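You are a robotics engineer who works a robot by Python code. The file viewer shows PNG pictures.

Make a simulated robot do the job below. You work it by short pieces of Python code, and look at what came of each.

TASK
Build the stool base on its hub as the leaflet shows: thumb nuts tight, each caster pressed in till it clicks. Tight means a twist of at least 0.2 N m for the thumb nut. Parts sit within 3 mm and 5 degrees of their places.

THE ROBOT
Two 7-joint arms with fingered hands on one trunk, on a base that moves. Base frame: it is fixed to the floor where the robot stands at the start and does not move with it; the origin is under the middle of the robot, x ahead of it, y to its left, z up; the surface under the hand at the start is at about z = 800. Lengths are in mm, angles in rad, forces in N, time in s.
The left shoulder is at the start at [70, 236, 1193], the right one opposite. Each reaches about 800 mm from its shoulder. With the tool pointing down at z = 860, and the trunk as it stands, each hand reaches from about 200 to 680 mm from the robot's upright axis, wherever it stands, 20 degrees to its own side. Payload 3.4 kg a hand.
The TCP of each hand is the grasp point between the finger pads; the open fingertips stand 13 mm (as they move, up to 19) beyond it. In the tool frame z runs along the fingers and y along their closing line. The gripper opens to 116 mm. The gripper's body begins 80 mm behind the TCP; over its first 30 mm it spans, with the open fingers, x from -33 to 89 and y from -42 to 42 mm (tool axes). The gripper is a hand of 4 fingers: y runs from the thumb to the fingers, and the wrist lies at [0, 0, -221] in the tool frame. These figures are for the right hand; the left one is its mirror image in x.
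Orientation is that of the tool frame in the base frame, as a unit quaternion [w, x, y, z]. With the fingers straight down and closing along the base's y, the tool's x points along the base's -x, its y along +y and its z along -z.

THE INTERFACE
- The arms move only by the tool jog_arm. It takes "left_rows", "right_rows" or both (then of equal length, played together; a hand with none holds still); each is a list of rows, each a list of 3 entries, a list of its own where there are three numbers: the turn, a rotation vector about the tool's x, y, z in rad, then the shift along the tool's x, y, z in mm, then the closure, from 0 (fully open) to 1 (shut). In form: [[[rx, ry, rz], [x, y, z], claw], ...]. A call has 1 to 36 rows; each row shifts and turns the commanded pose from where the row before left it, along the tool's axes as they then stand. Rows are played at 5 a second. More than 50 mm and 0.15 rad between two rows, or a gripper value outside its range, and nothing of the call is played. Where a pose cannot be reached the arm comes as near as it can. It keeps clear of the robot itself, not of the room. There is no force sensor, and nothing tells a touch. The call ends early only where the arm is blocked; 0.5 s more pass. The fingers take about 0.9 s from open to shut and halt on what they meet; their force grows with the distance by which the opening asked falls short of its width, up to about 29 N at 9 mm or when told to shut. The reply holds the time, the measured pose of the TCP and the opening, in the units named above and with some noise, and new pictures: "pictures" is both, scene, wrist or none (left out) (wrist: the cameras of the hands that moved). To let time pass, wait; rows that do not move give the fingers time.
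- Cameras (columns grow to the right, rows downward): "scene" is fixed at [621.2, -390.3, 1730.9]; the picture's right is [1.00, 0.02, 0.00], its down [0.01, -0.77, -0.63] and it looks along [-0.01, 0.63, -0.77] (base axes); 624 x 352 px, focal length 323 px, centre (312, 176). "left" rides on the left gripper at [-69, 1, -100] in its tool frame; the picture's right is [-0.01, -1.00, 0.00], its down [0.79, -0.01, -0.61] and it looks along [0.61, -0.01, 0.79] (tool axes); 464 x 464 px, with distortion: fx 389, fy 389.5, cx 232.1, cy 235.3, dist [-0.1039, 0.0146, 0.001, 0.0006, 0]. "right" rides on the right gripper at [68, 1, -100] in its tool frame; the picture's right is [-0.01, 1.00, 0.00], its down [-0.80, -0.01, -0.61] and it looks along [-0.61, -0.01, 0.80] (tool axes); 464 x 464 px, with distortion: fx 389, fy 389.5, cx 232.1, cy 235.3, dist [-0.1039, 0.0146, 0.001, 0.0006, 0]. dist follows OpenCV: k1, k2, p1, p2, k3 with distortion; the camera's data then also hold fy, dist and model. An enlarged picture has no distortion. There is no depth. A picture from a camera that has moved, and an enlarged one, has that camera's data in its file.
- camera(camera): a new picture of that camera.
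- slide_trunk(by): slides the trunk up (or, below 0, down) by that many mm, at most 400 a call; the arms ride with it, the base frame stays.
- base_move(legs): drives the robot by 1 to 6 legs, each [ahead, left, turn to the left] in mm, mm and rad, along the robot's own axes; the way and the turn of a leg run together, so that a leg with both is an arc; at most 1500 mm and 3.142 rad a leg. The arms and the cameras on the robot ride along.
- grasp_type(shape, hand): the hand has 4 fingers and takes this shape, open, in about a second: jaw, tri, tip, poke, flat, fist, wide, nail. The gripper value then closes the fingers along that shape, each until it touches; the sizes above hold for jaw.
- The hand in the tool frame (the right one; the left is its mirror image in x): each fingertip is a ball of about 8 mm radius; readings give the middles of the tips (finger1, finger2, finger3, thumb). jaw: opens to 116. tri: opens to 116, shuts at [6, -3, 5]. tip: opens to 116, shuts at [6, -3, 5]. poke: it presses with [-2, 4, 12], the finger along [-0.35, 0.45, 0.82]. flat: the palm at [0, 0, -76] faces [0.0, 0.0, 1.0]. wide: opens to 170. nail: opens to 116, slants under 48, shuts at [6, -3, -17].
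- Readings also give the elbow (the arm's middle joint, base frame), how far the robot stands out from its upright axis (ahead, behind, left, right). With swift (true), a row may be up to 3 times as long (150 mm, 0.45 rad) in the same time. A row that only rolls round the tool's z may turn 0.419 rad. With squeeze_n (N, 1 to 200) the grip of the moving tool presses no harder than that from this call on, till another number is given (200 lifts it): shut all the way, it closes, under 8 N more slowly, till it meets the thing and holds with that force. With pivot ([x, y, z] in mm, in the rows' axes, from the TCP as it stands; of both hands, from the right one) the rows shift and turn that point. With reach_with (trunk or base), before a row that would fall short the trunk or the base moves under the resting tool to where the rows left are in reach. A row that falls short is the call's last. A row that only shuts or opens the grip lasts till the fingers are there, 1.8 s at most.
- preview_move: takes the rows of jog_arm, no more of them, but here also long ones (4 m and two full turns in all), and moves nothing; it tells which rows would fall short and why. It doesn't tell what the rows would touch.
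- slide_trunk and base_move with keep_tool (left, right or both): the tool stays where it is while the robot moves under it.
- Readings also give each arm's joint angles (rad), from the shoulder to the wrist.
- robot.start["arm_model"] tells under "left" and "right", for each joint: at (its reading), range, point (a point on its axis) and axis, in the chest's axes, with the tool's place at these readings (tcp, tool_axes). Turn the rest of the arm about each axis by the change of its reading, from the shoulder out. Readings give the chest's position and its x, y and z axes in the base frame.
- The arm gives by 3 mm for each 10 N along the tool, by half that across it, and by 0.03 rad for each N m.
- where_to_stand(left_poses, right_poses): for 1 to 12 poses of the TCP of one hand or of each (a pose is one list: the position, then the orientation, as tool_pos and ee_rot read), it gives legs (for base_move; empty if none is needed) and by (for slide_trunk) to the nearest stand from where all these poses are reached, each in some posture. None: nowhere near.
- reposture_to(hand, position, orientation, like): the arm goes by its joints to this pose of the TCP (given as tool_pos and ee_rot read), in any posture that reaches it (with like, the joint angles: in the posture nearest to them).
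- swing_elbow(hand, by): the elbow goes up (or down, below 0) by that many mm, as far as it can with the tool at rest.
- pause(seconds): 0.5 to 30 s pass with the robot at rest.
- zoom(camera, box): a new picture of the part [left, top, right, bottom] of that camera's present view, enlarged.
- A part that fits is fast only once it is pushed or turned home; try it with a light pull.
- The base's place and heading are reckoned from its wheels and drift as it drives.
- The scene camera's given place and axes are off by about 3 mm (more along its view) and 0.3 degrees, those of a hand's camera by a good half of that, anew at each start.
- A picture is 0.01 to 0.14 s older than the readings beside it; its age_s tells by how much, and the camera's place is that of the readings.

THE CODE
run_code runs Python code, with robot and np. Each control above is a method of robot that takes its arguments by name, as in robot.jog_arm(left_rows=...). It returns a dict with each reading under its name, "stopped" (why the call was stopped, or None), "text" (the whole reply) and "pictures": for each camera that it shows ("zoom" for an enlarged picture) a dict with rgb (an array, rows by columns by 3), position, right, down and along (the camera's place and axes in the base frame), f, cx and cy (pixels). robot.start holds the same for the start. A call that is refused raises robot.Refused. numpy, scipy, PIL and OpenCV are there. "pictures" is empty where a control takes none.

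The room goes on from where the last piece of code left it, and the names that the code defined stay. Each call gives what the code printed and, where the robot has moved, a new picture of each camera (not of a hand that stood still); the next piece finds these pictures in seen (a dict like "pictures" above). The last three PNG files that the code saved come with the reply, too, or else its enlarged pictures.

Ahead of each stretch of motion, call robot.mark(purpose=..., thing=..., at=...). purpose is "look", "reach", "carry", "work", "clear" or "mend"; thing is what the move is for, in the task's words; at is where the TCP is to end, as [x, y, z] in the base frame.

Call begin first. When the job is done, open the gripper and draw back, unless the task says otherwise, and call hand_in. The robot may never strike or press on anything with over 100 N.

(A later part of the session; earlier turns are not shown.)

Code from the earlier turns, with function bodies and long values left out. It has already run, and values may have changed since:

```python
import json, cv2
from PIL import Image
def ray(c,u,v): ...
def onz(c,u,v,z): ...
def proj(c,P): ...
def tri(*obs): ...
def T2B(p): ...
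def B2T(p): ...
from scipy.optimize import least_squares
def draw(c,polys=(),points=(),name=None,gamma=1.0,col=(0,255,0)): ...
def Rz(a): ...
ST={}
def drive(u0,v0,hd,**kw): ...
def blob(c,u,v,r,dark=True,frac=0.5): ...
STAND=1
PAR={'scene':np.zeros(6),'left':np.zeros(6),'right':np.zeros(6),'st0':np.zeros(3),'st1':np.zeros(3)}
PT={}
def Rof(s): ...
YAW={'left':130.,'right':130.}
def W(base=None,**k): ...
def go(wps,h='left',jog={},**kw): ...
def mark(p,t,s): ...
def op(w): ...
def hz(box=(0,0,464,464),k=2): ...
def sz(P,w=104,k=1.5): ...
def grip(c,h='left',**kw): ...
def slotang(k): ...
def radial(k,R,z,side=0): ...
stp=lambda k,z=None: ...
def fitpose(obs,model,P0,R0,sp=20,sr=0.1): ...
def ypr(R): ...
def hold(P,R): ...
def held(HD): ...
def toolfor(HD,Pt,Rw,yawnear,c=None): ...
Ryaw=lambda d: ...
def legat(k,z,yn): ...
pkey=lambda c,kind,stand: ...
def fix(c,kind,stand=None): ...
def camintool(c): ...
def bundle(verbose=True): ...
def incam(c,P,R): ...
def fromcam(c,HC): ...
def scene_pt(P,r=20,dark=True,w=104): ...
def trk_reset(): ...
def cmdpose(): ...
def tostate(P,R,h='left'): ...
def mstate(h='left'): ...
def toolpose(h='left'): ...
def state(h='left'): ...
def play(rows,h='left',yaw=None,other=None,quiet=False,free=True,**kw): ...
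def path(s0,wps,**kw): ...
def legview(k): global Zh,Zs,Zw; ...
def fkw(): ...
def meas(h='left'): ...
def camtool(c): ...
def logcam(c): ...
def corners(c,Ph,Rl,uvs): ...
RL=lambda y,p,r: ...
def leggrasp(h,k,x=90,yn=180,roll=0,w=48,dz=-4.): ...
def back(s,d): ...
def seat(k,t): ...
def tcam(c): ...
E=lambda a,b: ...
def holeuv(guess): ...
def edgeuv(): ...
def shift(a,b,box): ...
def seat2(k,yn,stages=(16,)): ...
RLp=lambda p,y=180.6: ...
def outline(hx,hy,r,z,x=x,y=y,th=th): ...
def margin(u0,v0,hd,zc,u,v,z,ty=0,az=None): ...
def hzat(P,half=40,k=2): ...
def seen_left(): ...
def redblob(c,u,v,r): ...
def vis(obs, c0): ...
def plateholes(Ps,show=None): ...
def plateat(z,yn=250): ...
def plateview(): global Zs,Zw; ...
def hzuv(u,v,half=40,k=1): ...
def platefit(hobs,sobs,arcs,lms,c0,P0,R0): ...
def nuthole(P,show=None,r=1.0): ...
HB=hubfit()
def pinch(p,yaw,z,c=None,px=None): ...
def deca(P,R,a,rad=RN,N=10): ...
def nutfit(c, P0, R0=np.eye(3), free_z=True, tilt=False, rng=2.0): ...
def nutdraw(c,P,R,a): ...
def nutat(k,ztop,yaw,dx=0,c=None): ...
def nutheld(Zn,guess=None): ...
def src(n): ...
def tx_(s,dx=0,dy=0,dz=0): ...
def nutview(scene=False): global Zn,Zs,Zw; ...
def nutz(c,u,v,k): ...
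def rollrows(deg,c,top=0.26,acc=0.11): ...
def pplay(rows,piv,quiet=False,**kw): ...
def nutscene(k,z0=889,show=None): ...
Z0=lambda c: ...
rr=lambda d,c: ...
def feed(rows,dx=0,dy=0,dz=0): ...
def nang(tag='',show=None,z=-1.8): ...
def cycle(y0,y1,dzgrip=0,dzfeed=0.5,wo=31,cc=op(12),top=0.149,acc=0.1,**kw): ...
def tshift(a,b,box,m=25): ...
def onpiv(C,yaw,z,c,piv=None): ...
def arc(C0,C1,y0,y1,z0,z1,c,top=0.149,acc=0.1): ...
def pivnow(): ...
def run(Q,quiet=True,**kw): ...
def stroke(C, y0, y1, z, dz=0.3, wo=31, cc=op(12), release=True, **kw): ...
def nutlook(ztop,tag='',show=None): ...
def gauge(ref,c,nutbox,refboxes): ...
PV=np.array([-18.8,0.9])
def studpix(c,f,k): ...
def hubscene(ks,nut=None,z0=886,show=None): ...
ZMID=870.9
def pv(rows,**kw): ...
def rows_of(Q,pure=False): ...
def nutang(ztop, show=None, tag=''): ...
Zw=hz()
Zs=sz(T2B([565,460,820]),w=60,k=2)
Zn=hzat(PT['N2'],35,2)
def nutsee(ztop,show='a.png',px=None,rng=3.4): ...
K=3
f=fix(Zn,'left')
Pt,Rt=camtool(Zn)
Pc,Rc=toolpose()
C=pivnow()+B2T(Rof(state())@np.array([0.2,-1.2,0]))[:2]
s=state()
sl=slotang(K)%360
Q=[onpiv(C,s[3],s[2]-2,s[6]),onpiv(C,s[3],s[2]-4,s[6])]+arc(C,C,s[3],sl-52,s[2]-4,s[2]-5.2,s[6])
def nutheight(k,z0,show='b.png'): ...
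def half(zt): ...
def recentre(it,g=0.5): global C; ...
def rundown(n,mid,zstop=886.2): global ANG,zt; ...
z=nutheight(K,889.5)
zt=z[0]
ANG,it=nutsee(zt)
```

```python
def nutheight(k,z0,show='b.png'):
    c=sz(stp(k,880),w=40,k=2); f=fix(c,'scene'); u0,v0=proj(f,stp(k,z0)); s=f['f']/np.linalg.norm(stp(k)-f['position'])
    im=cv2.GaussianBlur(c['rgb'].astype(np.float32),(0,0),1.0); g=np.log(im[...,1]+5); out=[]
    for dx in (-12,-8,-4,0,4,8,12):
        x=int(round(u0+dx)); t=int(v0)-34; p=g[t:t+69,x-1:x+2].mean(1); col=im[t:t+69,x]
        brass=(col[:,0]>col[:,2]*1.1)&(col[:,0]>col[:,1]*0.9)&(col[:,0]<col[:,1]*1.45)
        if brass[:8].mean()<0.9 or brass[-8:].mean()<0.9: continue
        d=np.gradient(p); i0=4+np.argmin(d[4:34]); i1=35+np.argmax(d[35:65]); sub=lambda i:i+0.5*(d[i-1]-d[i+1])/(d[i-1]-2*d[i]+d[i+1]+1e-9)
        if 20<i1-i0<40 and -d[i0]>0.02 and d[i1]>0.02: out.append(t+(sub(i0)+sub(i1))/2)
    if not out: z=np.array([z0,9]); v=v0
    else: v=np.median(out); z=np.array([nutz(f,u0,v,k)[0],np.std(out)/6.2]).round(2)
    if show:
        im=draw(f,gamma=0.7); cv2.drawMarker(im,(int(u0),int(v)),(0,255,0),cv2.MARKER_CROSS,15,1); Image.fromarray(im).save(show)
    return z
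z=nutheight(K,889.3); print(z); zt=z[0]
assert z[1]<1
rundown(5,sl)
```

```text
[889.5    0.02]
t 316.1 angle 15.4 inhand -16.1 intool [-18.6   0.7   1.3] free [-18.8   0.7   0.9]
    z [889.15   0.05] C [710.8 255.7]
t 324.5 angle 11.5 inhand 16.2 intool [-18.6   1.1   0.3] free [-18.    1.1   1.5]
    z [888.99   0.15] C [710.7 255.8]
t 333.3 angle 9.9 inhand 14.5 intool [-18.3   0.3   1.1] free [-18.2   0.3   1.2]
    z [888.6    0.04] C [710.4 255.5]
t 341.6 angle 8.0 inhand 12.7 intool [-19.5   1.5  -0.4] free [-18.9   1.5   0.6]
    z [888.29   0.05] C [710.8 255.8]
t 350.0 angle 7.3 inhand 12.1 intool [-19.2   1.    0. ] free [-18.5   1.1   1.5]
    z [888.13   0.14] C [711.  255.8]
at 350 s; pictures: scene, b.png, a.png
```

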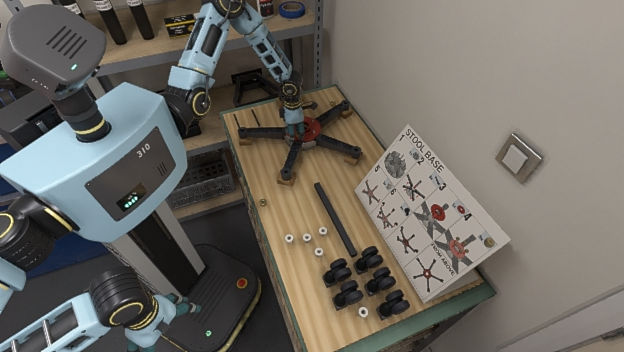

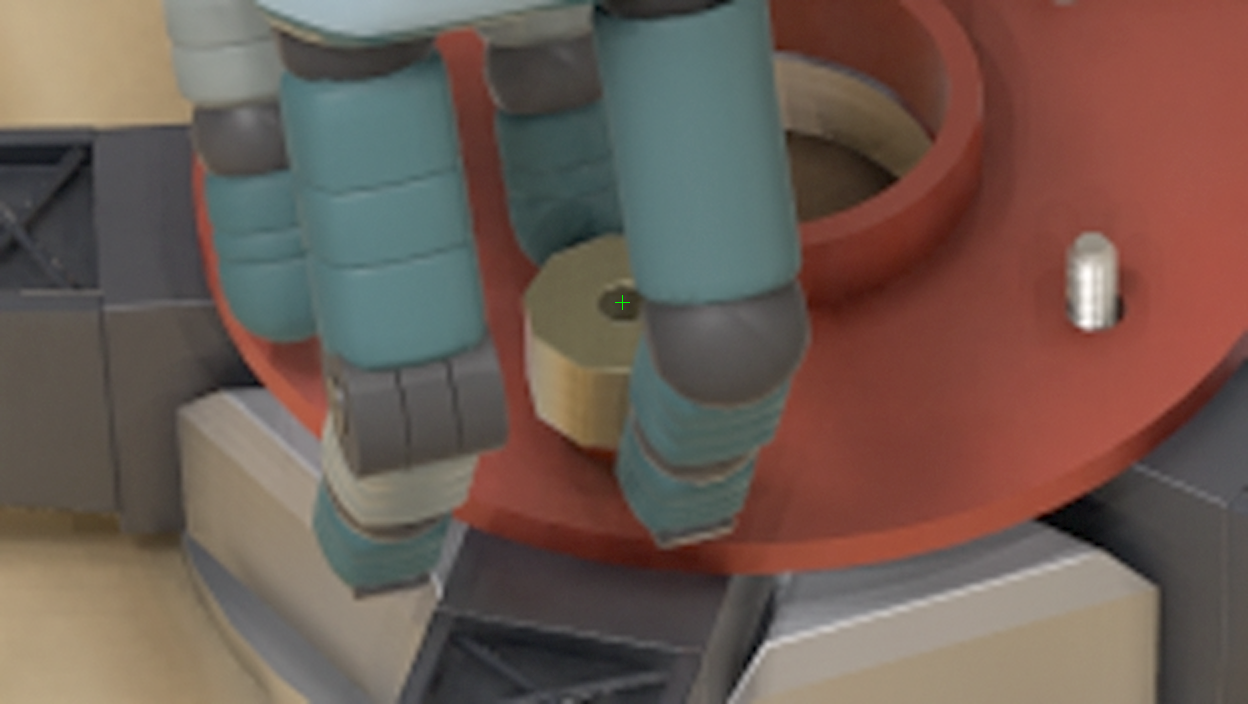

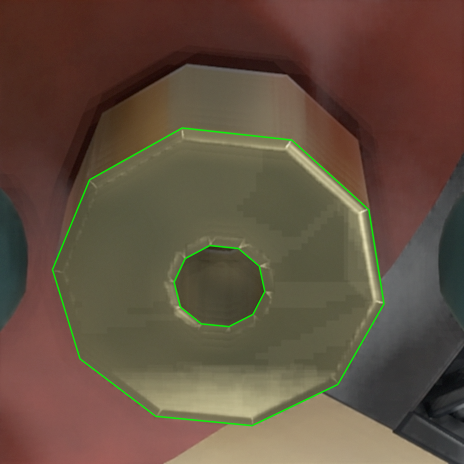

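```python
def rundown(n,mid,zstop=886.2):
    global zt,ANG
    for i in range(n):
        if zt<=zstop: break
        h=half(zt); stroke(C,mid+h,mid-h,zt+1.0,dz=0.4,squeeze_n=8)
        z=nutheight(K,zt); a0=ANG; ANG,it=nutsee(z[0]); recentre(it); lag=(ANG-a0+2*h+12)%36-12; print('    z',z,'C',C.round(1),'lag %.1f'%lag)
        if z[1]>1.0 or not -0.25<zt-z[0]<0.8: print('odd'); break
        d=zt-z[0]; zt=z[0]
        if d<0.1 and zt<886.8: print('seated?'); break
rundown(9,sl,886.25)
```

```text
t 358.4 angle 7.7 inhand 12.3 intool [-19.4   0.1   0.5] free [-18.7   0.1   1.9]
    z [887.72   0.03] C [711.3 255.4] lag 8.3
t 366.5 angle 13.6 inhand 14.2 intool [-19.1   1.8   1.1] free [-17.5   1.8   4.4]
    z [887.4    0.07] C [711.4 255.8] lag 5.9
t 374.9 angle 16.8 inhand 17.6 intool [-19.    0.6   0.2] free [-18.3   0.6   1.6]
    z [887.28   0.09] C [711.5 255.7] lag 3.2
t 382.6 angle 19.4 inhand -16.0 intool [-18.7   1.2   0.3] free [-16.5   1.2   4.7]
    z [886.97   0.05] C [711.5 255.8] lag 2.6
t 390.5 angle 28.1 inhand -11.2 intool [-18.4   1.3   1.9] free [-16.8   1.3   5. ]
    z [886.66   0.15] C [711.3 256. ] lag 0.7
t 398.3 angle 16.7 inhand 13.6 intool [-19.6   0.7   0.3] free [-17.3   0.8   5. ]
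    z [886.53   0.01] C [711.7 255.9] lag 16.6
t 406.3 angle 26.2 inhand -13.1 intool [-18.3   1.1  -0.2] free [-16.2   1.1   3.8]
    z [886.41   0.13] C [711.4 256. ] lag 1.5
t 414.2 angle 8.6 inhand 5.6 intool [-18.7   1.2  -0.2] free [-16.6   1.3   3.9]
    z [886.41   0.13] C [711.4 256.2] lag 10.4
seated?
at 414 s; pictures: scene, left, b.png, a.png
```

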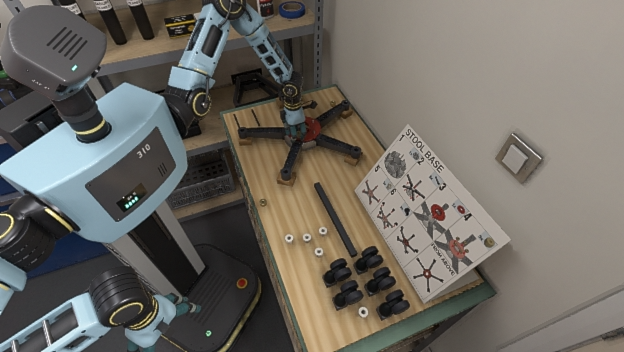

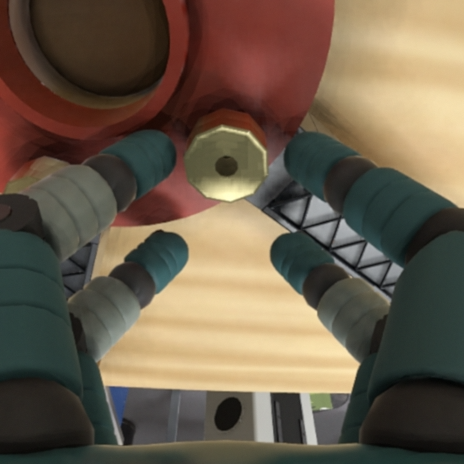

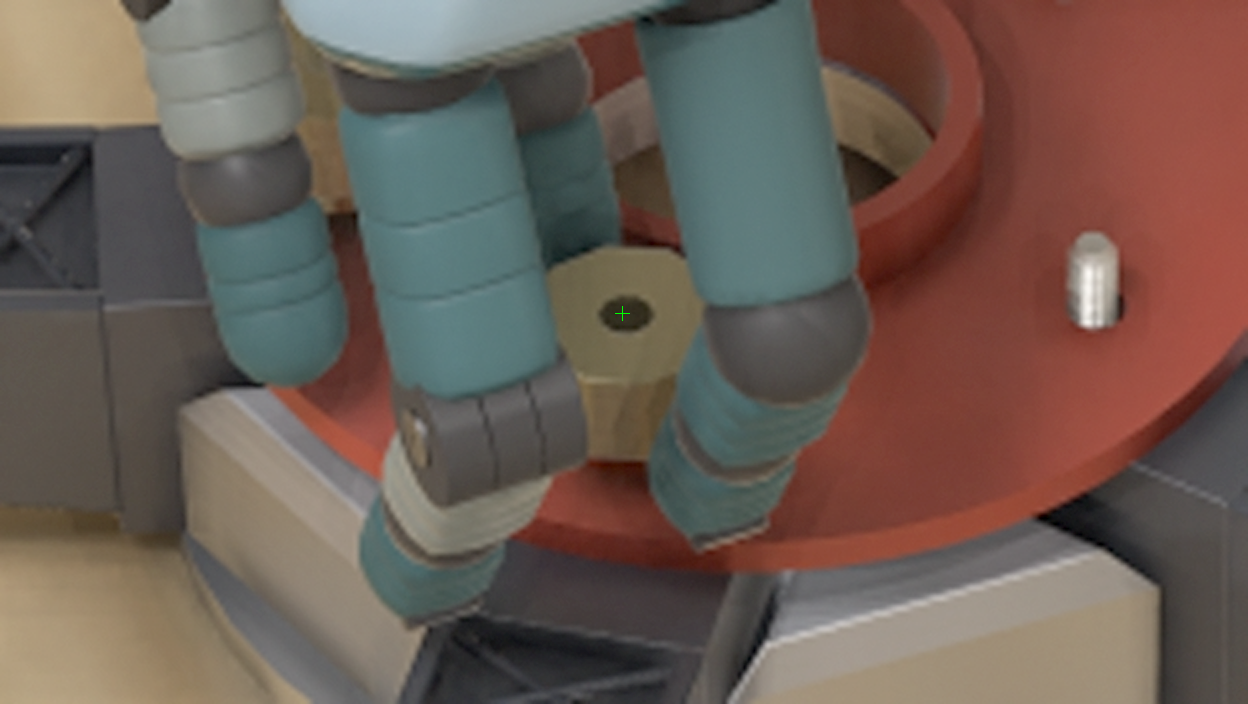

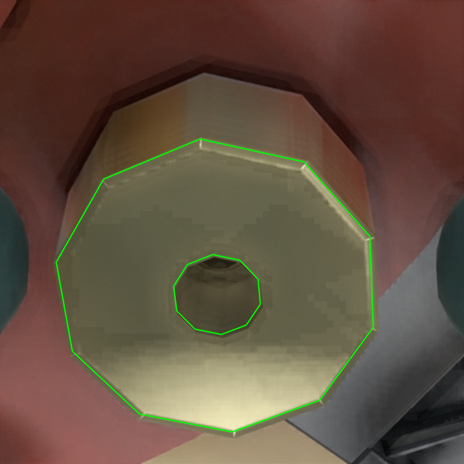

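```python
def twist(mid,inc=20,zg=-0.6):
    global ANG
    y0=ANG+36*np.floor((mid+48-ANG)/36); s=state(); g=onpiv(C,y0,zt+zg,1.0)
    run(arc(pivnow(),C,s[3],y0,s[2],zt+zg,op(31))+[g,g],squeeze_n=200)
    a0=ANG; ANG,it=nutsee(zt); print('   closed, turned %.1f'%((a0-ANG+18)%36-18)); tot=0
    while state()[3]-inc>mid-50:
        s=state(); run(arc(C,C,s[3],s[3]-inc,s[2],s[2],1.0)); a0=ANG
        ANG,it=nutsee(zt,rng=4.7); d=(a0-ANG+8)%36-8; tot+=d; print('   turned %.1f'%d,(mstate()-state())[:4].round(2))
        if d<5 or np.abs(it[:2]-PV).max()>3: break
    grip(op(32),quiet=True); a0=ANG; ANG,it=nutsee(zt); recentre(it); print('   released, turned %.1f'%((a0-ANG+18)%36-18),'total %.1f'%tot)
    return d
twist(sl)
print(nutheight(K,zt))
```

```text
t 418.0 angle 8.6 inhand 0.2 intool [-18.6   1.3  -1.5] free [-18.    1.3  -0.3]
   closed, turned -0.0
t 419.4 angle 7.4 inhand -17.4 intool [-18.6   1.3  -1.6] free [-18.1   1.3  -0.5]
   turned 1.2 [ 1.69 -0.09 -1.62  0.12]
t 420.8 angle 8.5 inhand -16.1 intool [-18.4   1.6  -1.1] free [-14.9   1.8   5.6]
   released, turned -1.1 total 1.2
[886.11   0.08]
at 421 s; pictures: scene, left, a.png, b.png
```

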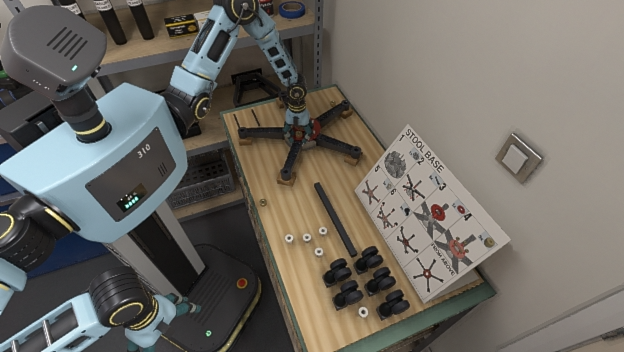

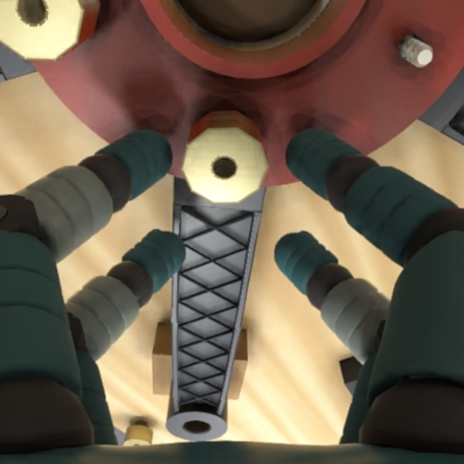

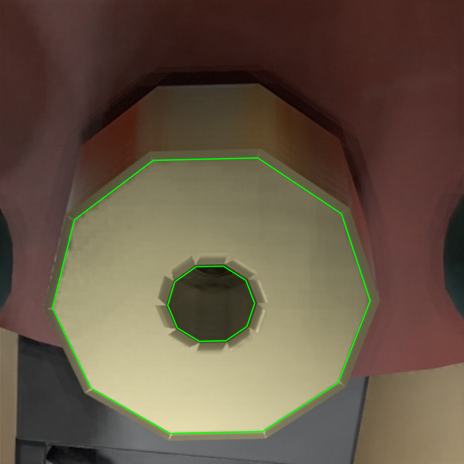

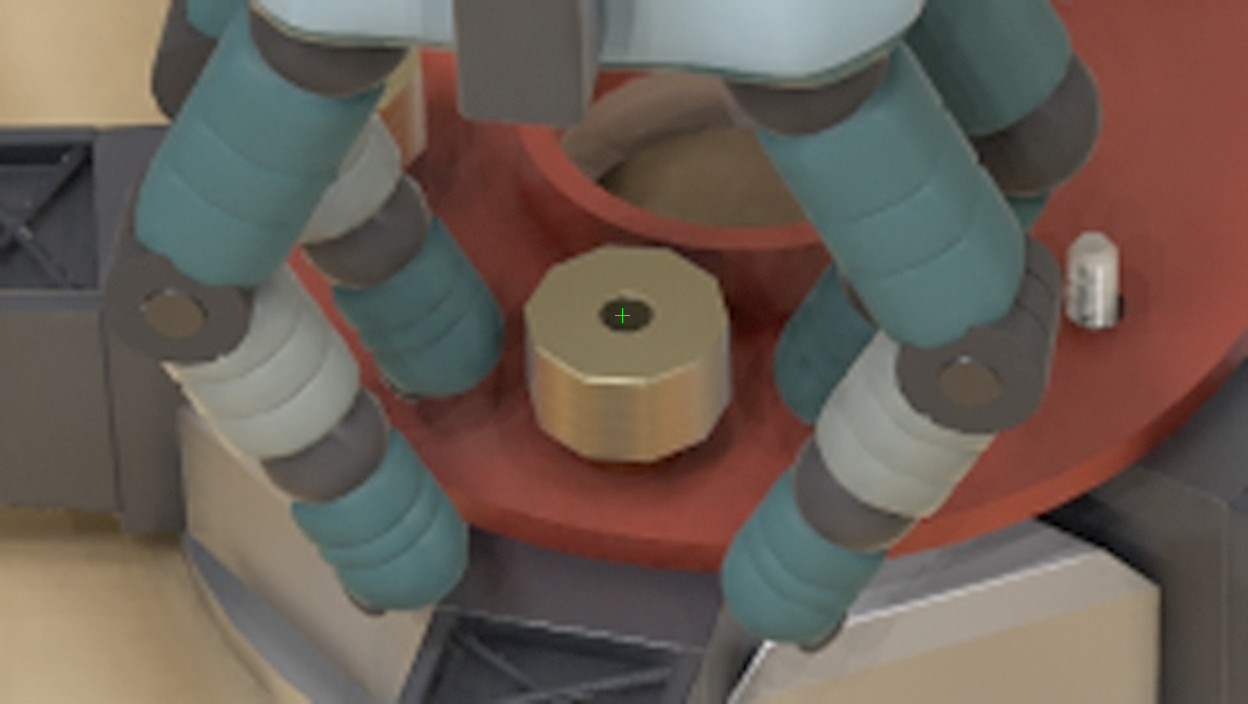

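```python
s=state(); g=onpiv(C,s[3],s[2],1.0); run([g,g]); ims=[]
def rep(tag):
    global ANG
    a0=ANG; ANG,it=nutsee(zt,rng=4.7); ims.append(np.array(Image.open('a.png'))); print('  ',tag,'turned %.1f'%((a0-ANG+8)%36-8),(mstate()-state())[:4].round(2),ST['left_fingertips'],ST['left_grip_width']); return it
rep('closed')
for i in range(3):
    s=state(); run(arc(C,C,s[3],s[3]-17,s[2],s[2],1.0)); it=rep('inc')
    if np.abs(it[:2]-PV).max()>3.5: break
Image.fromarray(np.hstack(ims)).save('a.png')
```

```text
t 422.2 angle 8.9 inhand -15.7 intool [-18.4   1.2  -0.9] free [-17.9   1.2   0.1]
   closed turned -0.4 [ 0.69 -0.7   0.08 -0.04] [[-19.1, 20.6, 5.6], [19.3, 6.0, 5.0], [19.1, -8.7, 4.5], [-17.8, -17.9, 5.6]] 12.7
t 423.5 angle 34.8 inhand -8.9 intool [-19.    1.4  -1.8] free [-18.3   1.4  -0.5]
   inc turned 10.1 [ 1.22 -0.64 -1.03  0.2 ] [[-19.1, 18.3, 4.3], [19.5, 4.8, 3.5], [19.2, -4.7, 4.5], [-20.4, -15.1, 3.0]] 13.3
t 424.6 angle 21.2 inhand -5.6 intool [-18.8   1.1  -1.5] free [-18.2   1.2  -0.4]
   inc turned 13.6 [ 0.73 -1.51 -0.03  0.22] [[-19.1, 18.3, 4.3], [19.5, 4.8, 3.5], [19.2, -4.7, 4.5], [-20.4, -15.1, 3.0]] 12.9
t 425.8 angle 17.0 inhand 7.5 intool [-15.6   0.4  -3.5] free [-13.9   0.4  -0.5]
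   inc turned 4.1 [ 4.58 -0.42 -1.73 -0.04] [[-18.3, 15.9, 4.1], [19.5, 4.8, 3.5], [19.2, -4.7, 4.5], [-20.4, -15.1, 3.0]] 12.7
at 426 s; pictures: scene, left, a.png
```

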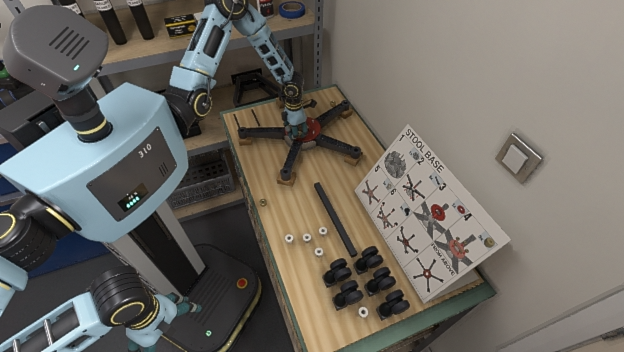

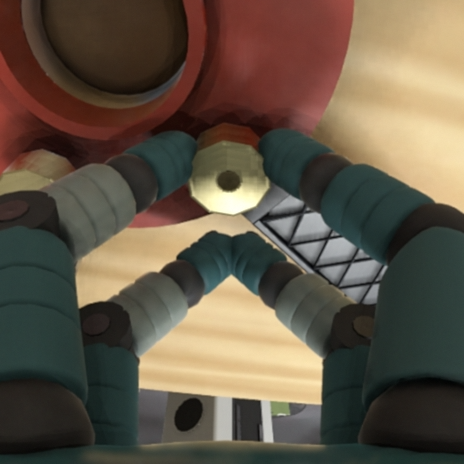

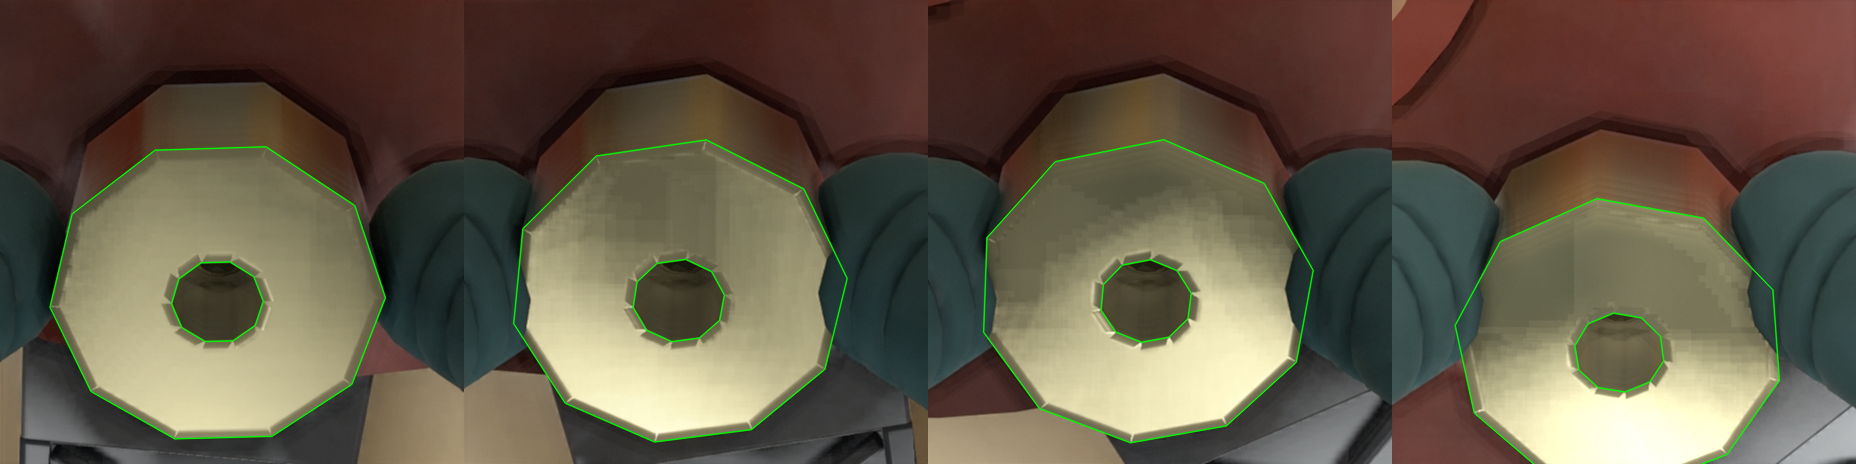

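```python
y_held=mstate()[3]; Zh0=hz(k=1)
grip(op(33)); Zh1=hz(k=1); a0=ANG; ANG,it=nutsee(zt); print('turned',(a0-ANG+18)%36-18, 'yaw spring',y_held-mstate()[3])
print(nutheight(K,zt))
```

```text
t 427.0 rows 1 cmd [692.59 252.17 885.83 189.57  -0.02  -0.  ] meas-cmd [ 1.04 -0.32 -0.23 -0.26  0.24  0.07] grip 34.0 
   q [ 0.07  2.33 -1.1   2.09 -0.93  0.51 -0.9 ] elbowT [ 537.  310. 1368.] chest 1192.9
t 427.0 angle 17.1 inhand 7.8 intool [-18.6   0.5  -1.3] free [-16.6   0.5   2.6]
turned -0.07801626674554285 yaw spring 0.21989283639197765
[885.83   0.15]
at 427 s; pictures: scene, left, a.png, b.png
```

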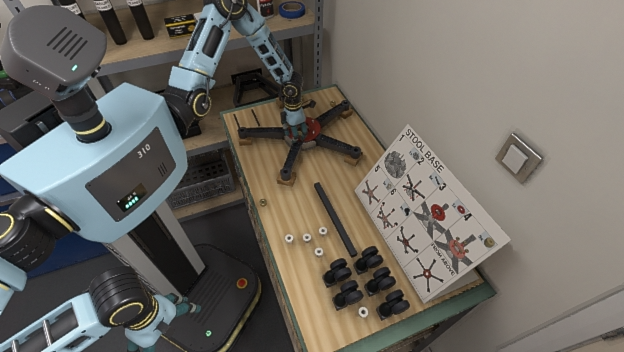

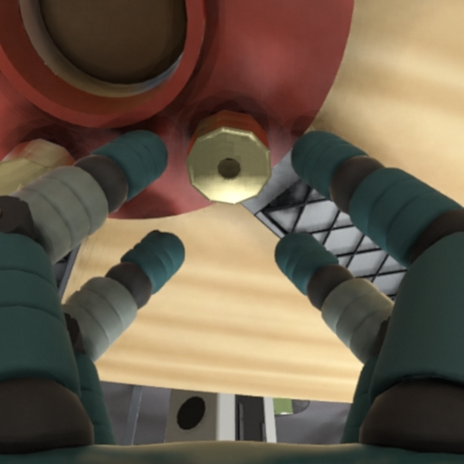

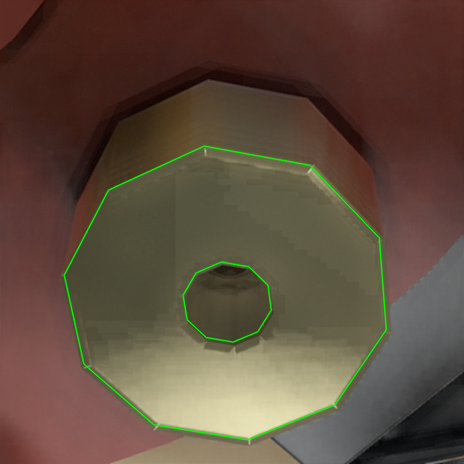

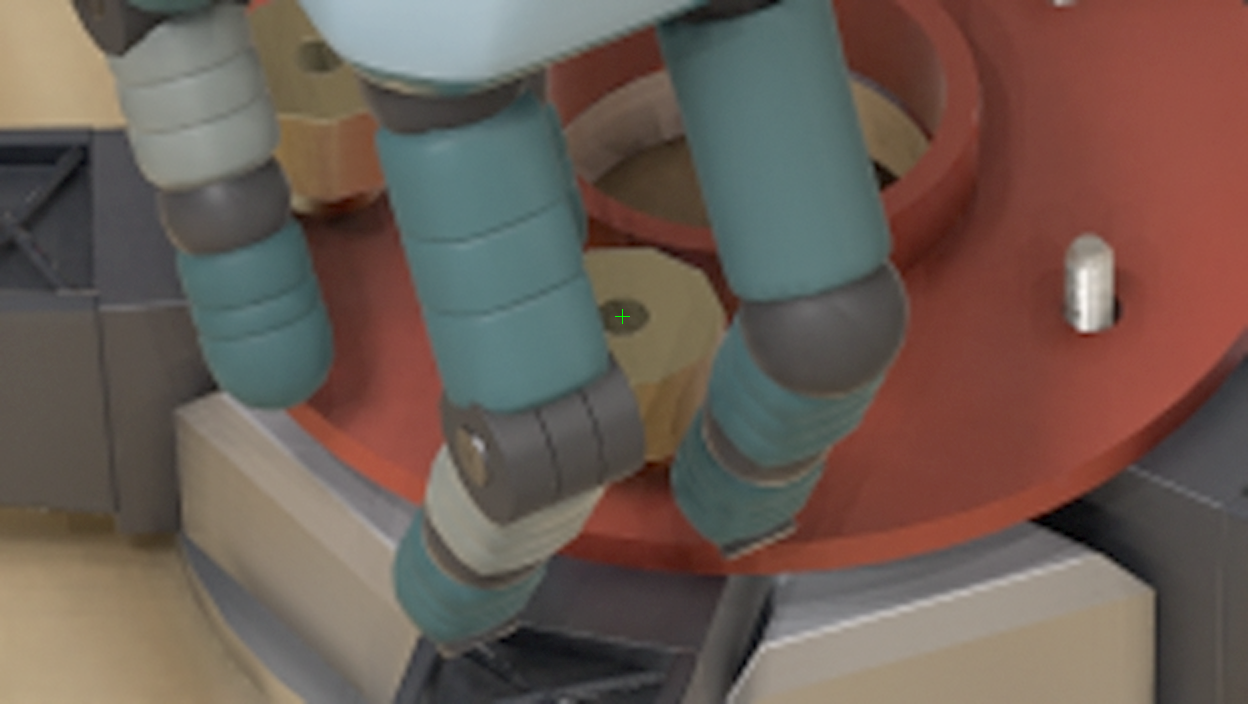

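```python
Zs=sz(T2B([930,470,830]),w=110,k=2); fs=fix(Zs,'scene')
draw(fs,polys=[np.array([T2B([u,v,815.5]) for v in (300,620)]) for u in (980,1000,1020)]+[np.array([T2B([u,570,815.5]) for u in (700,1000)])],points=[PT['N4'],PT['N5']],gamma=0.7,name='a.png')
for u0,v0,hd in [(172,205,-60),(172,225,-60),(172,240,-66)]:
    print(u0,v0,hd)
    for nm,p in dict(N4=(838,536,835.5),N5=(925,448,835.5),N1=(510,22,835.5),st5=(742,367,887),st1=(810,318,887),st2=(783,238,887),S1=(966,370,885),S5=(741,532,885),S3=(604,105,885),b4=(601,-203,838),c1=(600,-290,870)).items():
        out=[]
        for zc in (1150,1193):
            m,q,e=margin(u0,v0,hd,zc,*p); out.append((round(float(m),2),None if e is None else e.round().tolist()))
        print('  ',nm,out)
```

```text
172 205 -60
   N4 [(0.56, [613.0, 428.0, 1232.0]), (0.69, [631.0, 417.0, 1246.0])]
   N5 [(0.74, [644.0, 404.0, 1168.0]), (0.62, [652.0, 391.0, 1180.0])]
   N1 [(0.17, [660.0, 208.0, 1247.0]), (0.24, [654.0, 290.0, 1073.0])]
   st5 [(0.15, [511.0, 494.0, 1261.0]), (0.25, [552.0, 454.0, 1330.0])]
   st1 [(0.41, [577.0, 459.0, 1246.0]), (0.48, [597.0, 440.0, 1289.0])]
   st2 [(0.51, [598.0, 443.0, 1237.0]), (0.57, [613.0, 429.0, 1274.0])]
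   S1 [(0.55, [663.0, 368.0, 1138.0]), (0.44, [667.0, 352.0, 1164.0])]
   S5 [(-1.0, None), (-1.0, None)]
   S3 [(0.08, [647.0, 396.0, 1187.0]), (0.12, [653.0, 389.0, 1205.0])]
   b4 [(0.63, [623.0, 95.0, 1118.0]), (0.68, [615.0, 92.0, 1135.0])]
   c1 [(-1.0, None), (-1.0, None)]
172 225 -60
   N4 [(0.53, [610.0, 448.0, 1240.0]), (0.65, [627.0, 438.0, 1255.0])]
   N5 [(0.81, [644.0, 425.0, 1172.0]), (0.7, [651.0, 412.0, 1187.0])]
   N1 [(0.24, [668.0, 283.0, 1060.0]), (0.31, [655.0, 290.0, 1073.0])]
   st5 [(0.19, [518.0, 514.0, 1253.0]), (0.27, [554.0, 479.0, 1321.0])]
   st1 [(0.45, [585.0, 473.0, 1243.0]), (0.51, [603.0, 456.0, 1284.0])]
   st2 [(0.55, [608.0, 455.0, 1232.0]), (0.61, [621.0, 442.0, 1266.0])]
   S1 [(0.55, [663.0, 386.0, 1138.0]), (0.52, [667.0, 373.0, 1165.0])]
   S5 [(-1.0, None), (0.29, [590.0, 422.0, 1347.0])]
   S3 [(0.13, [657.0, 401.0, 1154.0]), (0.17, [659.0, 396.0, 1179.0])]
   b4 [(0.62, [607.0, 96.0, 1116.0]), (0.67, [597.0, 93.0, 1133.0])]
   c1 [(-1.0, None), (-1.0, None)]
172 240 -66
   N4 [(0.52, [630.0, 415.0, 1244.0]), (0.56, [636.0, 423.0, 1255.0])]
   N5 [(0.74, [655.0, 399.0, 1190.0]), (0.72, [664.0, 387.0, 1202.0])]
   N1 [(0.2, [663.0, 207.0, 1245.0]), (0.27, [659.0, 288.0, 1071.0])]
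   st5 [(0.07, [526.0, 483.0, 1290.0]), (0.19, [572.0, 433.0, 1352.0])]
   st1 [(0.34, [584.0, 463.0, 1253.0]), (0.41, [606.0, 437.0, 1301.0])]
   st2 [(0.44, [606.0, 447.0, 1242.0]), (0.5, [622.0, 428.0, 1284.0])]
   S1 [(0.65, [667.0, 379.0, 1165.0]), (0.57, [671.0, 368.0, 1185.0])]
   S5 [(-1.0, None), (-1.0, None)]
   S3 [(0.09, [657.0, 389.0, 1204.0]), (0.13, [665.0, 381.0, 1220.0])]
   b4 [(0.62, [620.0, 96.0, 1117.0]), (0.68, [611.0, 92.0, 1135.0])]
   c1 [(-1.0, None), (-1.0, None)]
at 427 s; pictures: a.png
```

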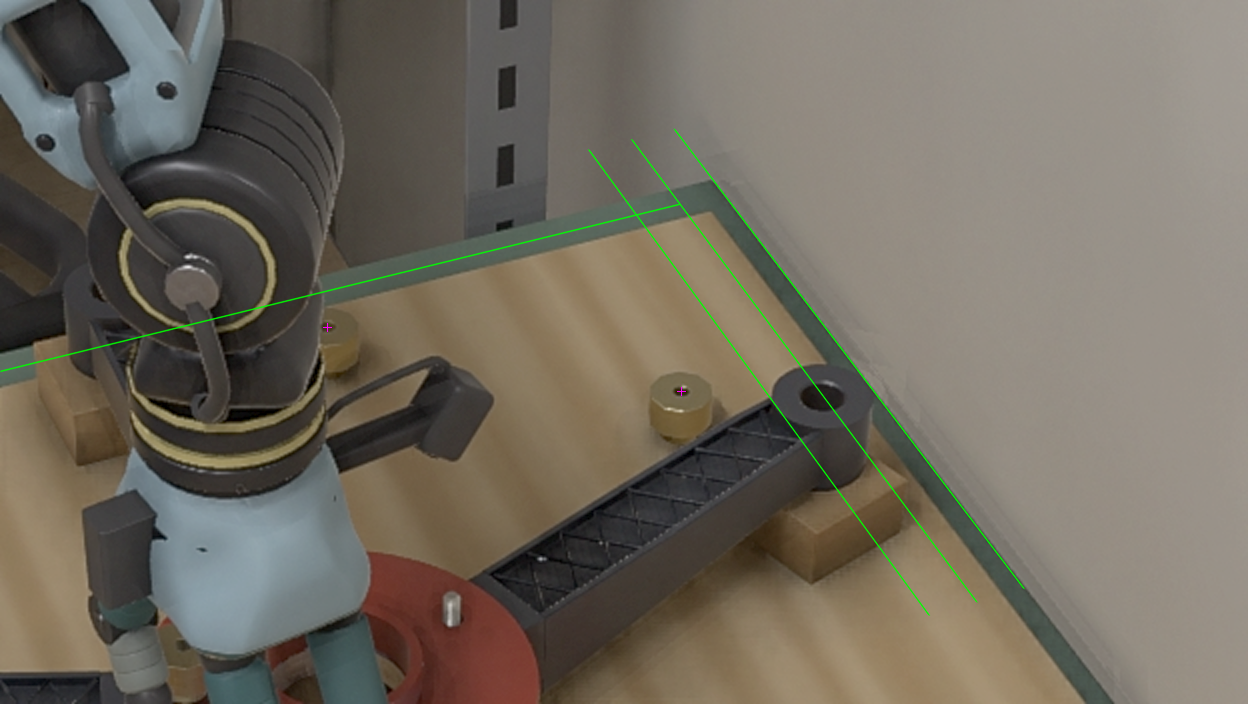

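```python
print({k:np.round(v,4) for k,v in PAR.items()})
s=state(); up=W(s,z=950,dyaw=12)
mark('clear','thumb nut',up)
go([W(s,dz=25),up],vmax=30,acc=12,blend=10)
mark('reach','thumb nut',np.array([838,536,836,0,0,0,0]))
drive(172,220,-60)
STAND+=1; PAR['st%d'%STAND]=np.array(PAR['st%d'%(STAND-1)],float); trk_reset(); YAW['left']-=10.4
print(state())
Zw=hz(); draw(fix(Zw,'left'),points=[stp(k) for k in (1,2,5)]+[stp(k,885.85) for k in (3,4)],name='a.png',gamma=0.8)
```

```text
{'scene': array([-0.98, -1.66, -2.4 ,  0.  ,  0.  , -0.  ]), 'left': array([ 0.78, -1.2 , -0.01,  0.  ,  0.  , -0.  ]), 'right': array([ 0.65,  0.46,  1.33, -0.  ,  0.  ,  0.  ]), 'st0': array([-0.53, -1.39,  0.  ]), 'st1': array([0., 0., 0.])}
t 428.3 rows 4 cmd [692.58 252.3  949.97 201.51  -0.04  -0.02] meas-cmd [ 0.94  0.59 -0.47 -0.46  0.02 -0.24] grip 34.0 
   q [ 0.2   2.5  -1.09  2.14 -0.81  0.67 -0.79] elbowT [ 493.  312. 1398.] chest 1194.8
base [169.24 223.96   0.  ] -59.82659466788577 None
[739.14 299.42 949.2  190.51   0.03  -0.11   0.72]
at 430 s; pictures: scene, right, left, a.png
```

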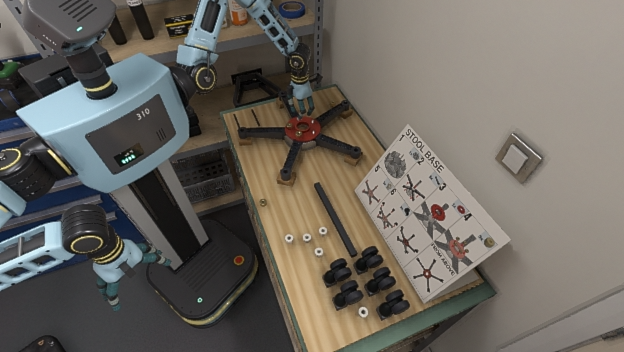

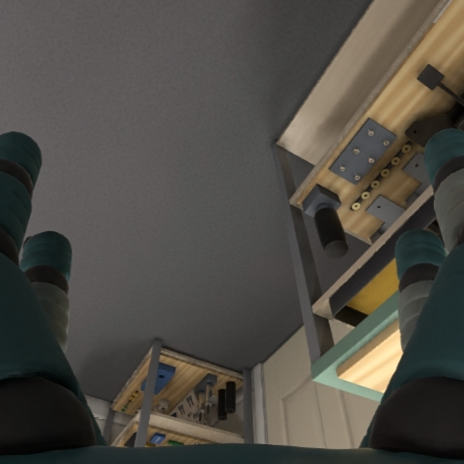

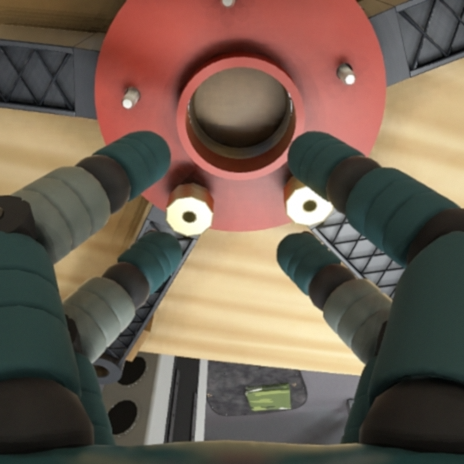

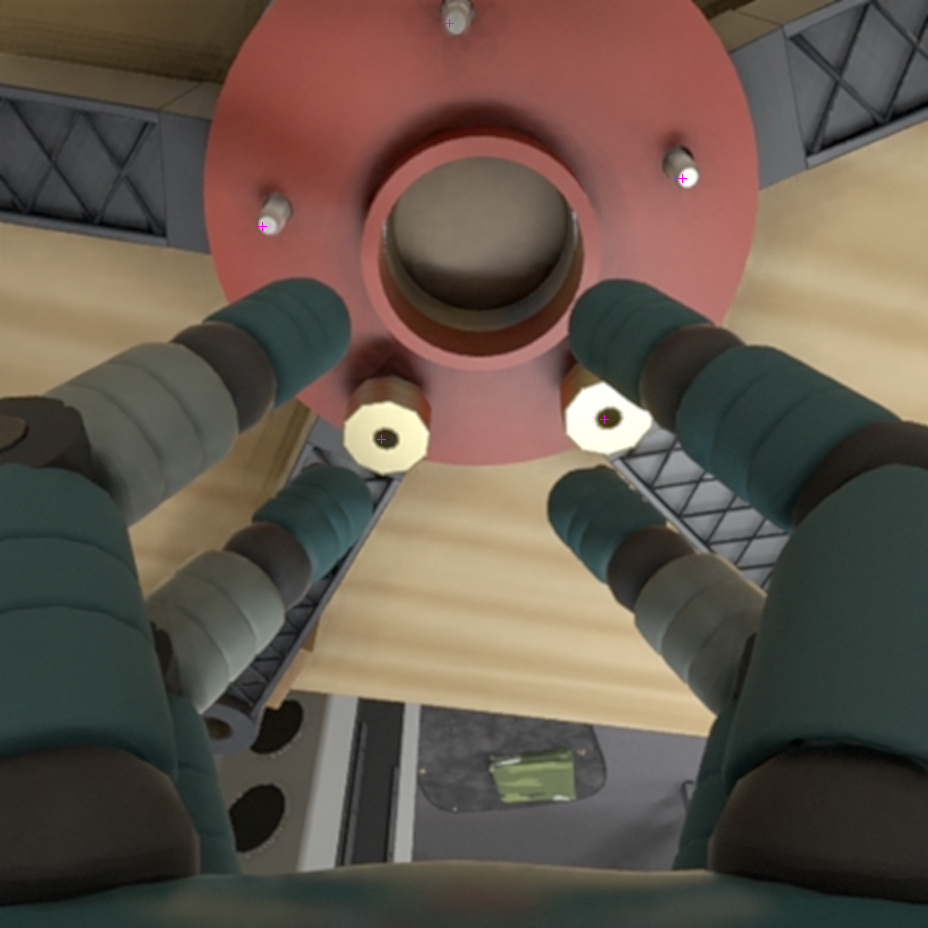

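```python
hubscene([1,2,5],show='b.png')
def register(obs,sth=0.003):
    key='st%d'%STAND; p0=PAR[key].copy(); c0=T2B([HB[0],HB[1],0])
    def setp(x):
        R=Rz(x[2]); t=R@np.r_[p0[:2],0]+c0-R@c0; PAR[key]=np.array([t[0]+x[0],t[1]+x[1],p0[2]+x[2]])
    def res(x):
        setp(x); out=[]
        for c,P,u,v in obs:
            o,d=ray(fix(c,'left'),u,v); w=np.array(P)-o; out+=list((w-d*(w@d))/0.5)
        return np.r_[out,x[:2]/5,x[2]/sth]
    s=least_squares(res,np.zeros(3),x_scale=[1,1,0.003]); setp(s.x); print('reg',B2T(np.r_[s.x[:2],0])[:2],np.degrees(s.x[2]),'resid',np.round(0.5*np.linalg.norm(s.fun[:-3].reshape(-1,3),axis=1),2)); trk_reset()
register([(Zw,stp(5),268,226),(Zw,stp(1),455,22),(Zw,stp(2),688,177),(Zw,stp(4,885.85),386,438),(Zw,stp(3,885.85),609,418)])
ims=[]
for n in ('N4','N5'):
    c=sz(PT[n],w=24,k=1); f=fix(c,'scene'); P,R,a=nutfit(f,PT[n],free_z=False); print(n,B2T(P),a); ims.append(nutdraw(f,P,R,a))
Image.fromarray(np.hstack(ims)).save('a.png')
```

```text
hub [742.   295.32  17.93] res 0.34 [66, 64, 55] nut z None
reg [-0.72  0.54] 0.13711558984965105 resid [0.2  0.25 0.29 0.42 0.31]
N4 [824.03 515.96 835.3 ] 17.234204378974308
N5 [937.52 432.8  835.3 ] 35.01975692392728
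at 430 s; pictures: b.png, a.png
```

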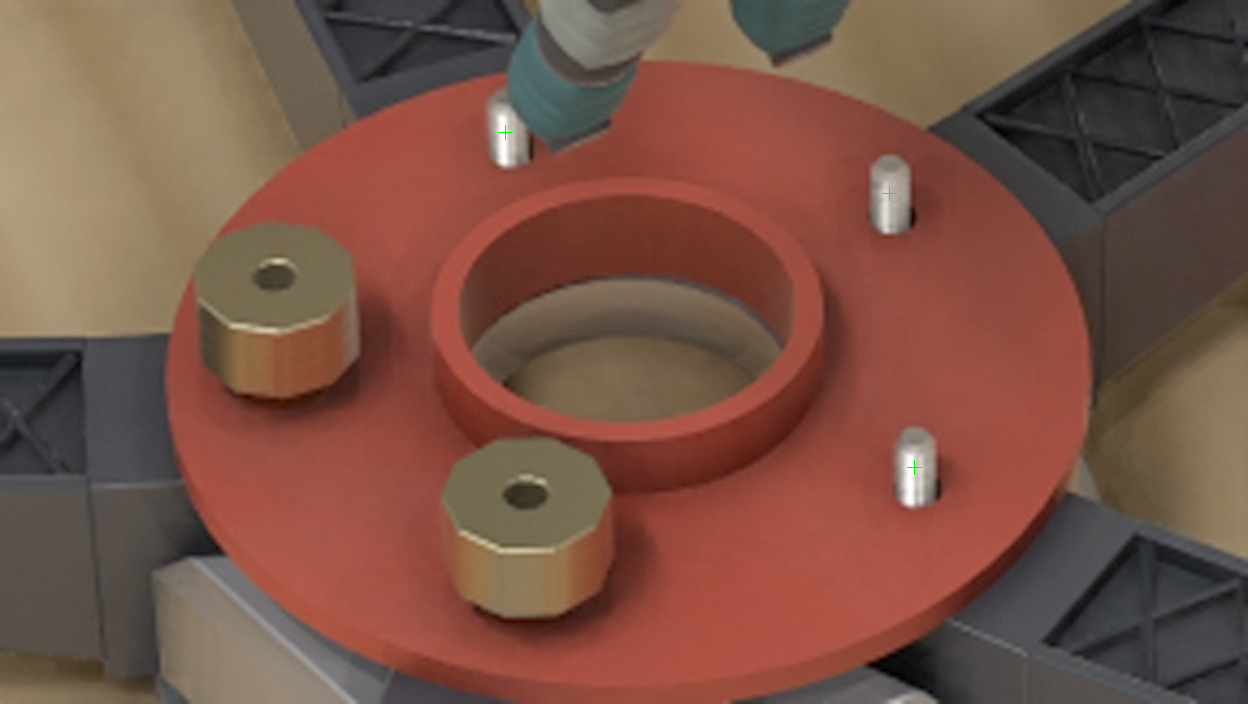

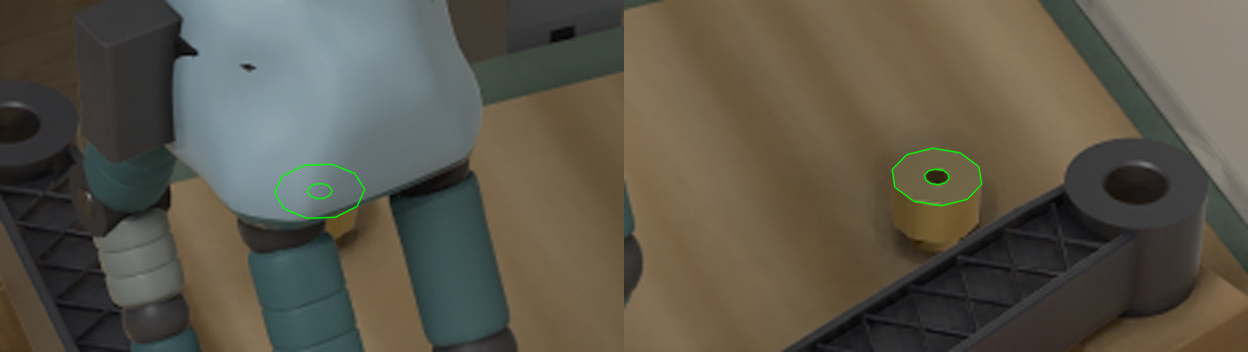

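```python
ZSEAT=885.85
def hubscene2(ks,ns,show=None):
    c=sz(T2B([HB[0],HB[1],868]),w=48,k=2); f=fix(c,'scene'); A=[];B=[]; im=draw(f,gamma=0.7)
    for k in list(ks)+list(ns):
        if k in ks: u,v,a=studpix(c,f,k); z=ZMID
        else: u,v=blob(c,*proj(f,stp(k,ZSEAT)),34,frac=0.5); z=ZSEAT
        A.append(B2T(stp(k))[:2]); B.append(B2T(onz(f,u,v,z))[:2]); cv2.drawMarker(im,(int(u),int(v)),(0,255,0),cv2.MARKER_CROSS,15,1)
    A,B=np.array(A),np.array(B); a,b=A-A.mean(0),B-B.mean(0)
    th=np.arctan2((a[:,0]*b[:,1]-a[:,1]*b[:,0]).sum(),(a*b).sum()); R=Rz(th)[:2,:2]
    HB[:2]=B.mean(0)+R@(HB[:2]-A.mean(0)); HB[3]+=np.degrees(th)
    if show: Image.fromarray(im).save(show)
    print('   hub',HB[[0,1,3]].round(2),'res',np.linalg.norm(b-a@R.T,axis=1).round(2))
hubscene2([1,2],[3,4])
register([(Zw,stp(5),268,226),(Zw,stp(1),455,22),(Zw,stp(2),688,177),(Zw,stp(4,885.85),386,438),(Zw,stp(3,885.85),609,418)])
PVR=np.array([-18.8,0.9]); PVF=np.array([19.0,0.2]); PV=PVF
N=B2T(PT['N4'])[:2]; g=onpiv(N,228,836.0,op(34))
mark('reach','thumb nut',g)
go([W(g,z=905),W(g,z=853)],vmax=30,blend=30,acc=10)
Zw=hz(); draw(fix(Zw,'left'),points=[PT['N4']],name='b.png',gamma=0.8)
Zn=hzat(PT['N4'],50,1); f=fix(Zn,'left'); P,R,a=nutfit(f,PT['N4'],free_z=False,rng=3.4); Image.fromarray(nutdraw(f,P,R,a)).save('a.png'); print(B2T(P),a)
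```

```text
hub [741.85 295.67  17.25] res [0.2  0.2  0.15 0.19]
reg [-0.16  0.38] -0.12008057640371173 resid [0.36 0.29 0.21 0.29 0.17]
t 433.2 rows 13 cmd [838.92 536.61 853.34 227.9    0.07  -0.01] meas-cmd [ 1.1  -0.06  0.36  0.05  0.03  0.07] grip 34.0 
   q [ 0.6   1.99 -1.82  1.17 -0.5   0.83 -1.01] elbowT [ 611.  455. 1263.] chest 1194.3
[825.02 522.07 835.3 ] 22.612103261506988
at 433 s; pictures: scene, left, b.png, a.png
```

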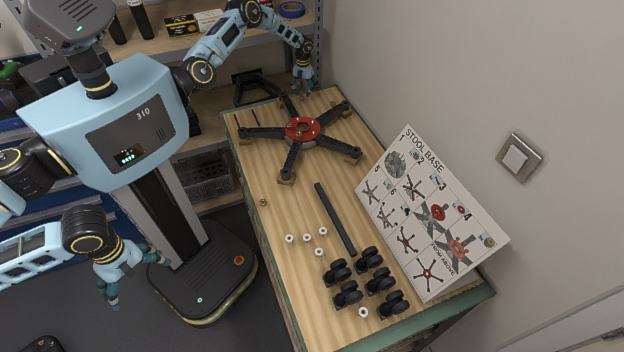

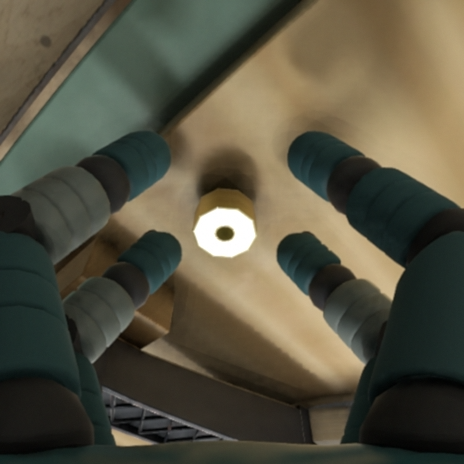

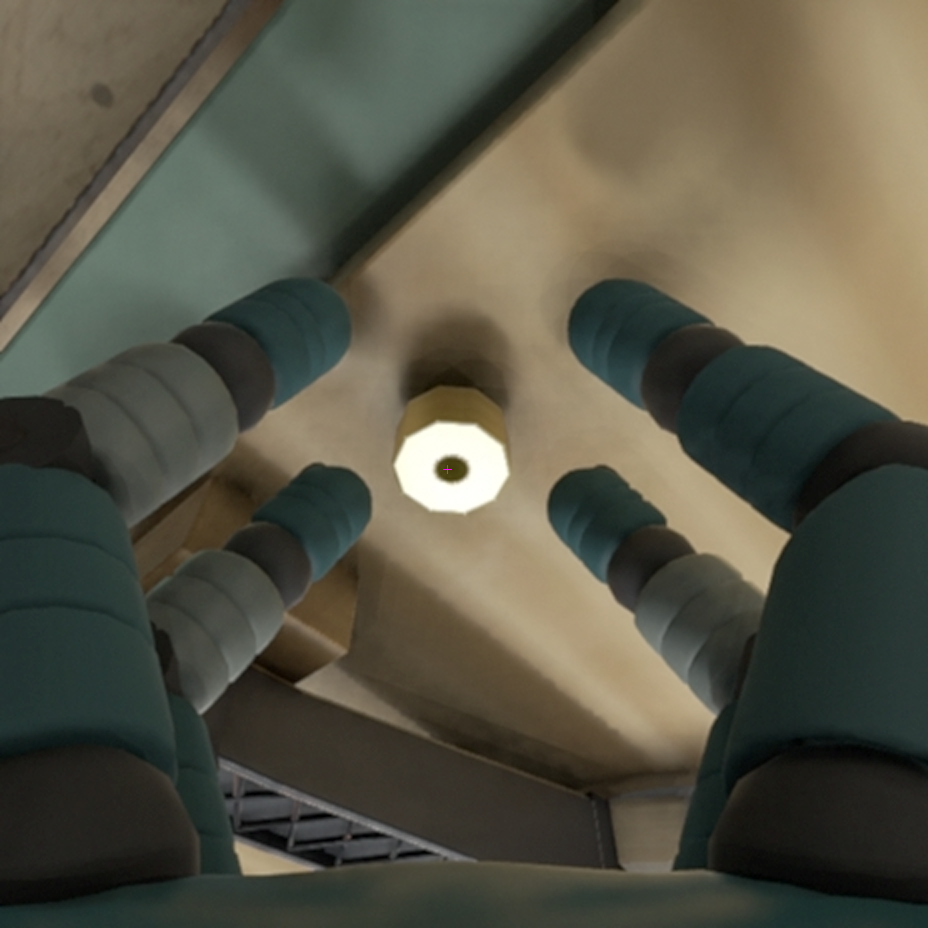

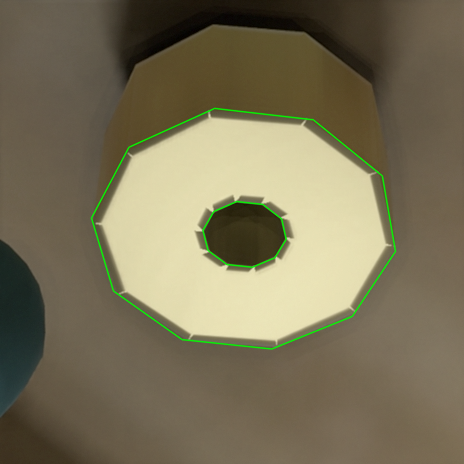

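```python
Pt,Rt=camtool(Zn); Pc,Rc=toolpose(); N=B2T(Pc+Rc@(Rt.T@(P-Pt)))[:2]; print(N,Rt.T@(P-Pt))
g=onpiv(N,236,835.2,op(34)); go([g],vmax=10,acc=6)
a,it=nutsee(835.4)
```

```text
[824.37 523.28] [19.65  1.88 18.42]
t 434.3 rows 3 cmd [835.43 539.08 835.65 235.99  -0.02  -0.08] meas-cmd [ 0.4   0.12  0.45  0.05 -0.08 -0.15] grip 34.0 
   q [ 0.58  1.95 -1.86  1.16 -0.45  0.79 -0.9 ] elbowT [ 615.  455. 1254.] chest 1194.3
t 434.3 angle 25.0 inhand 5.0 intool [18.9 -0.8  0.9] free [25.  -0.9  7.9]
at 434 s; pictures: scene, left, a.png
```

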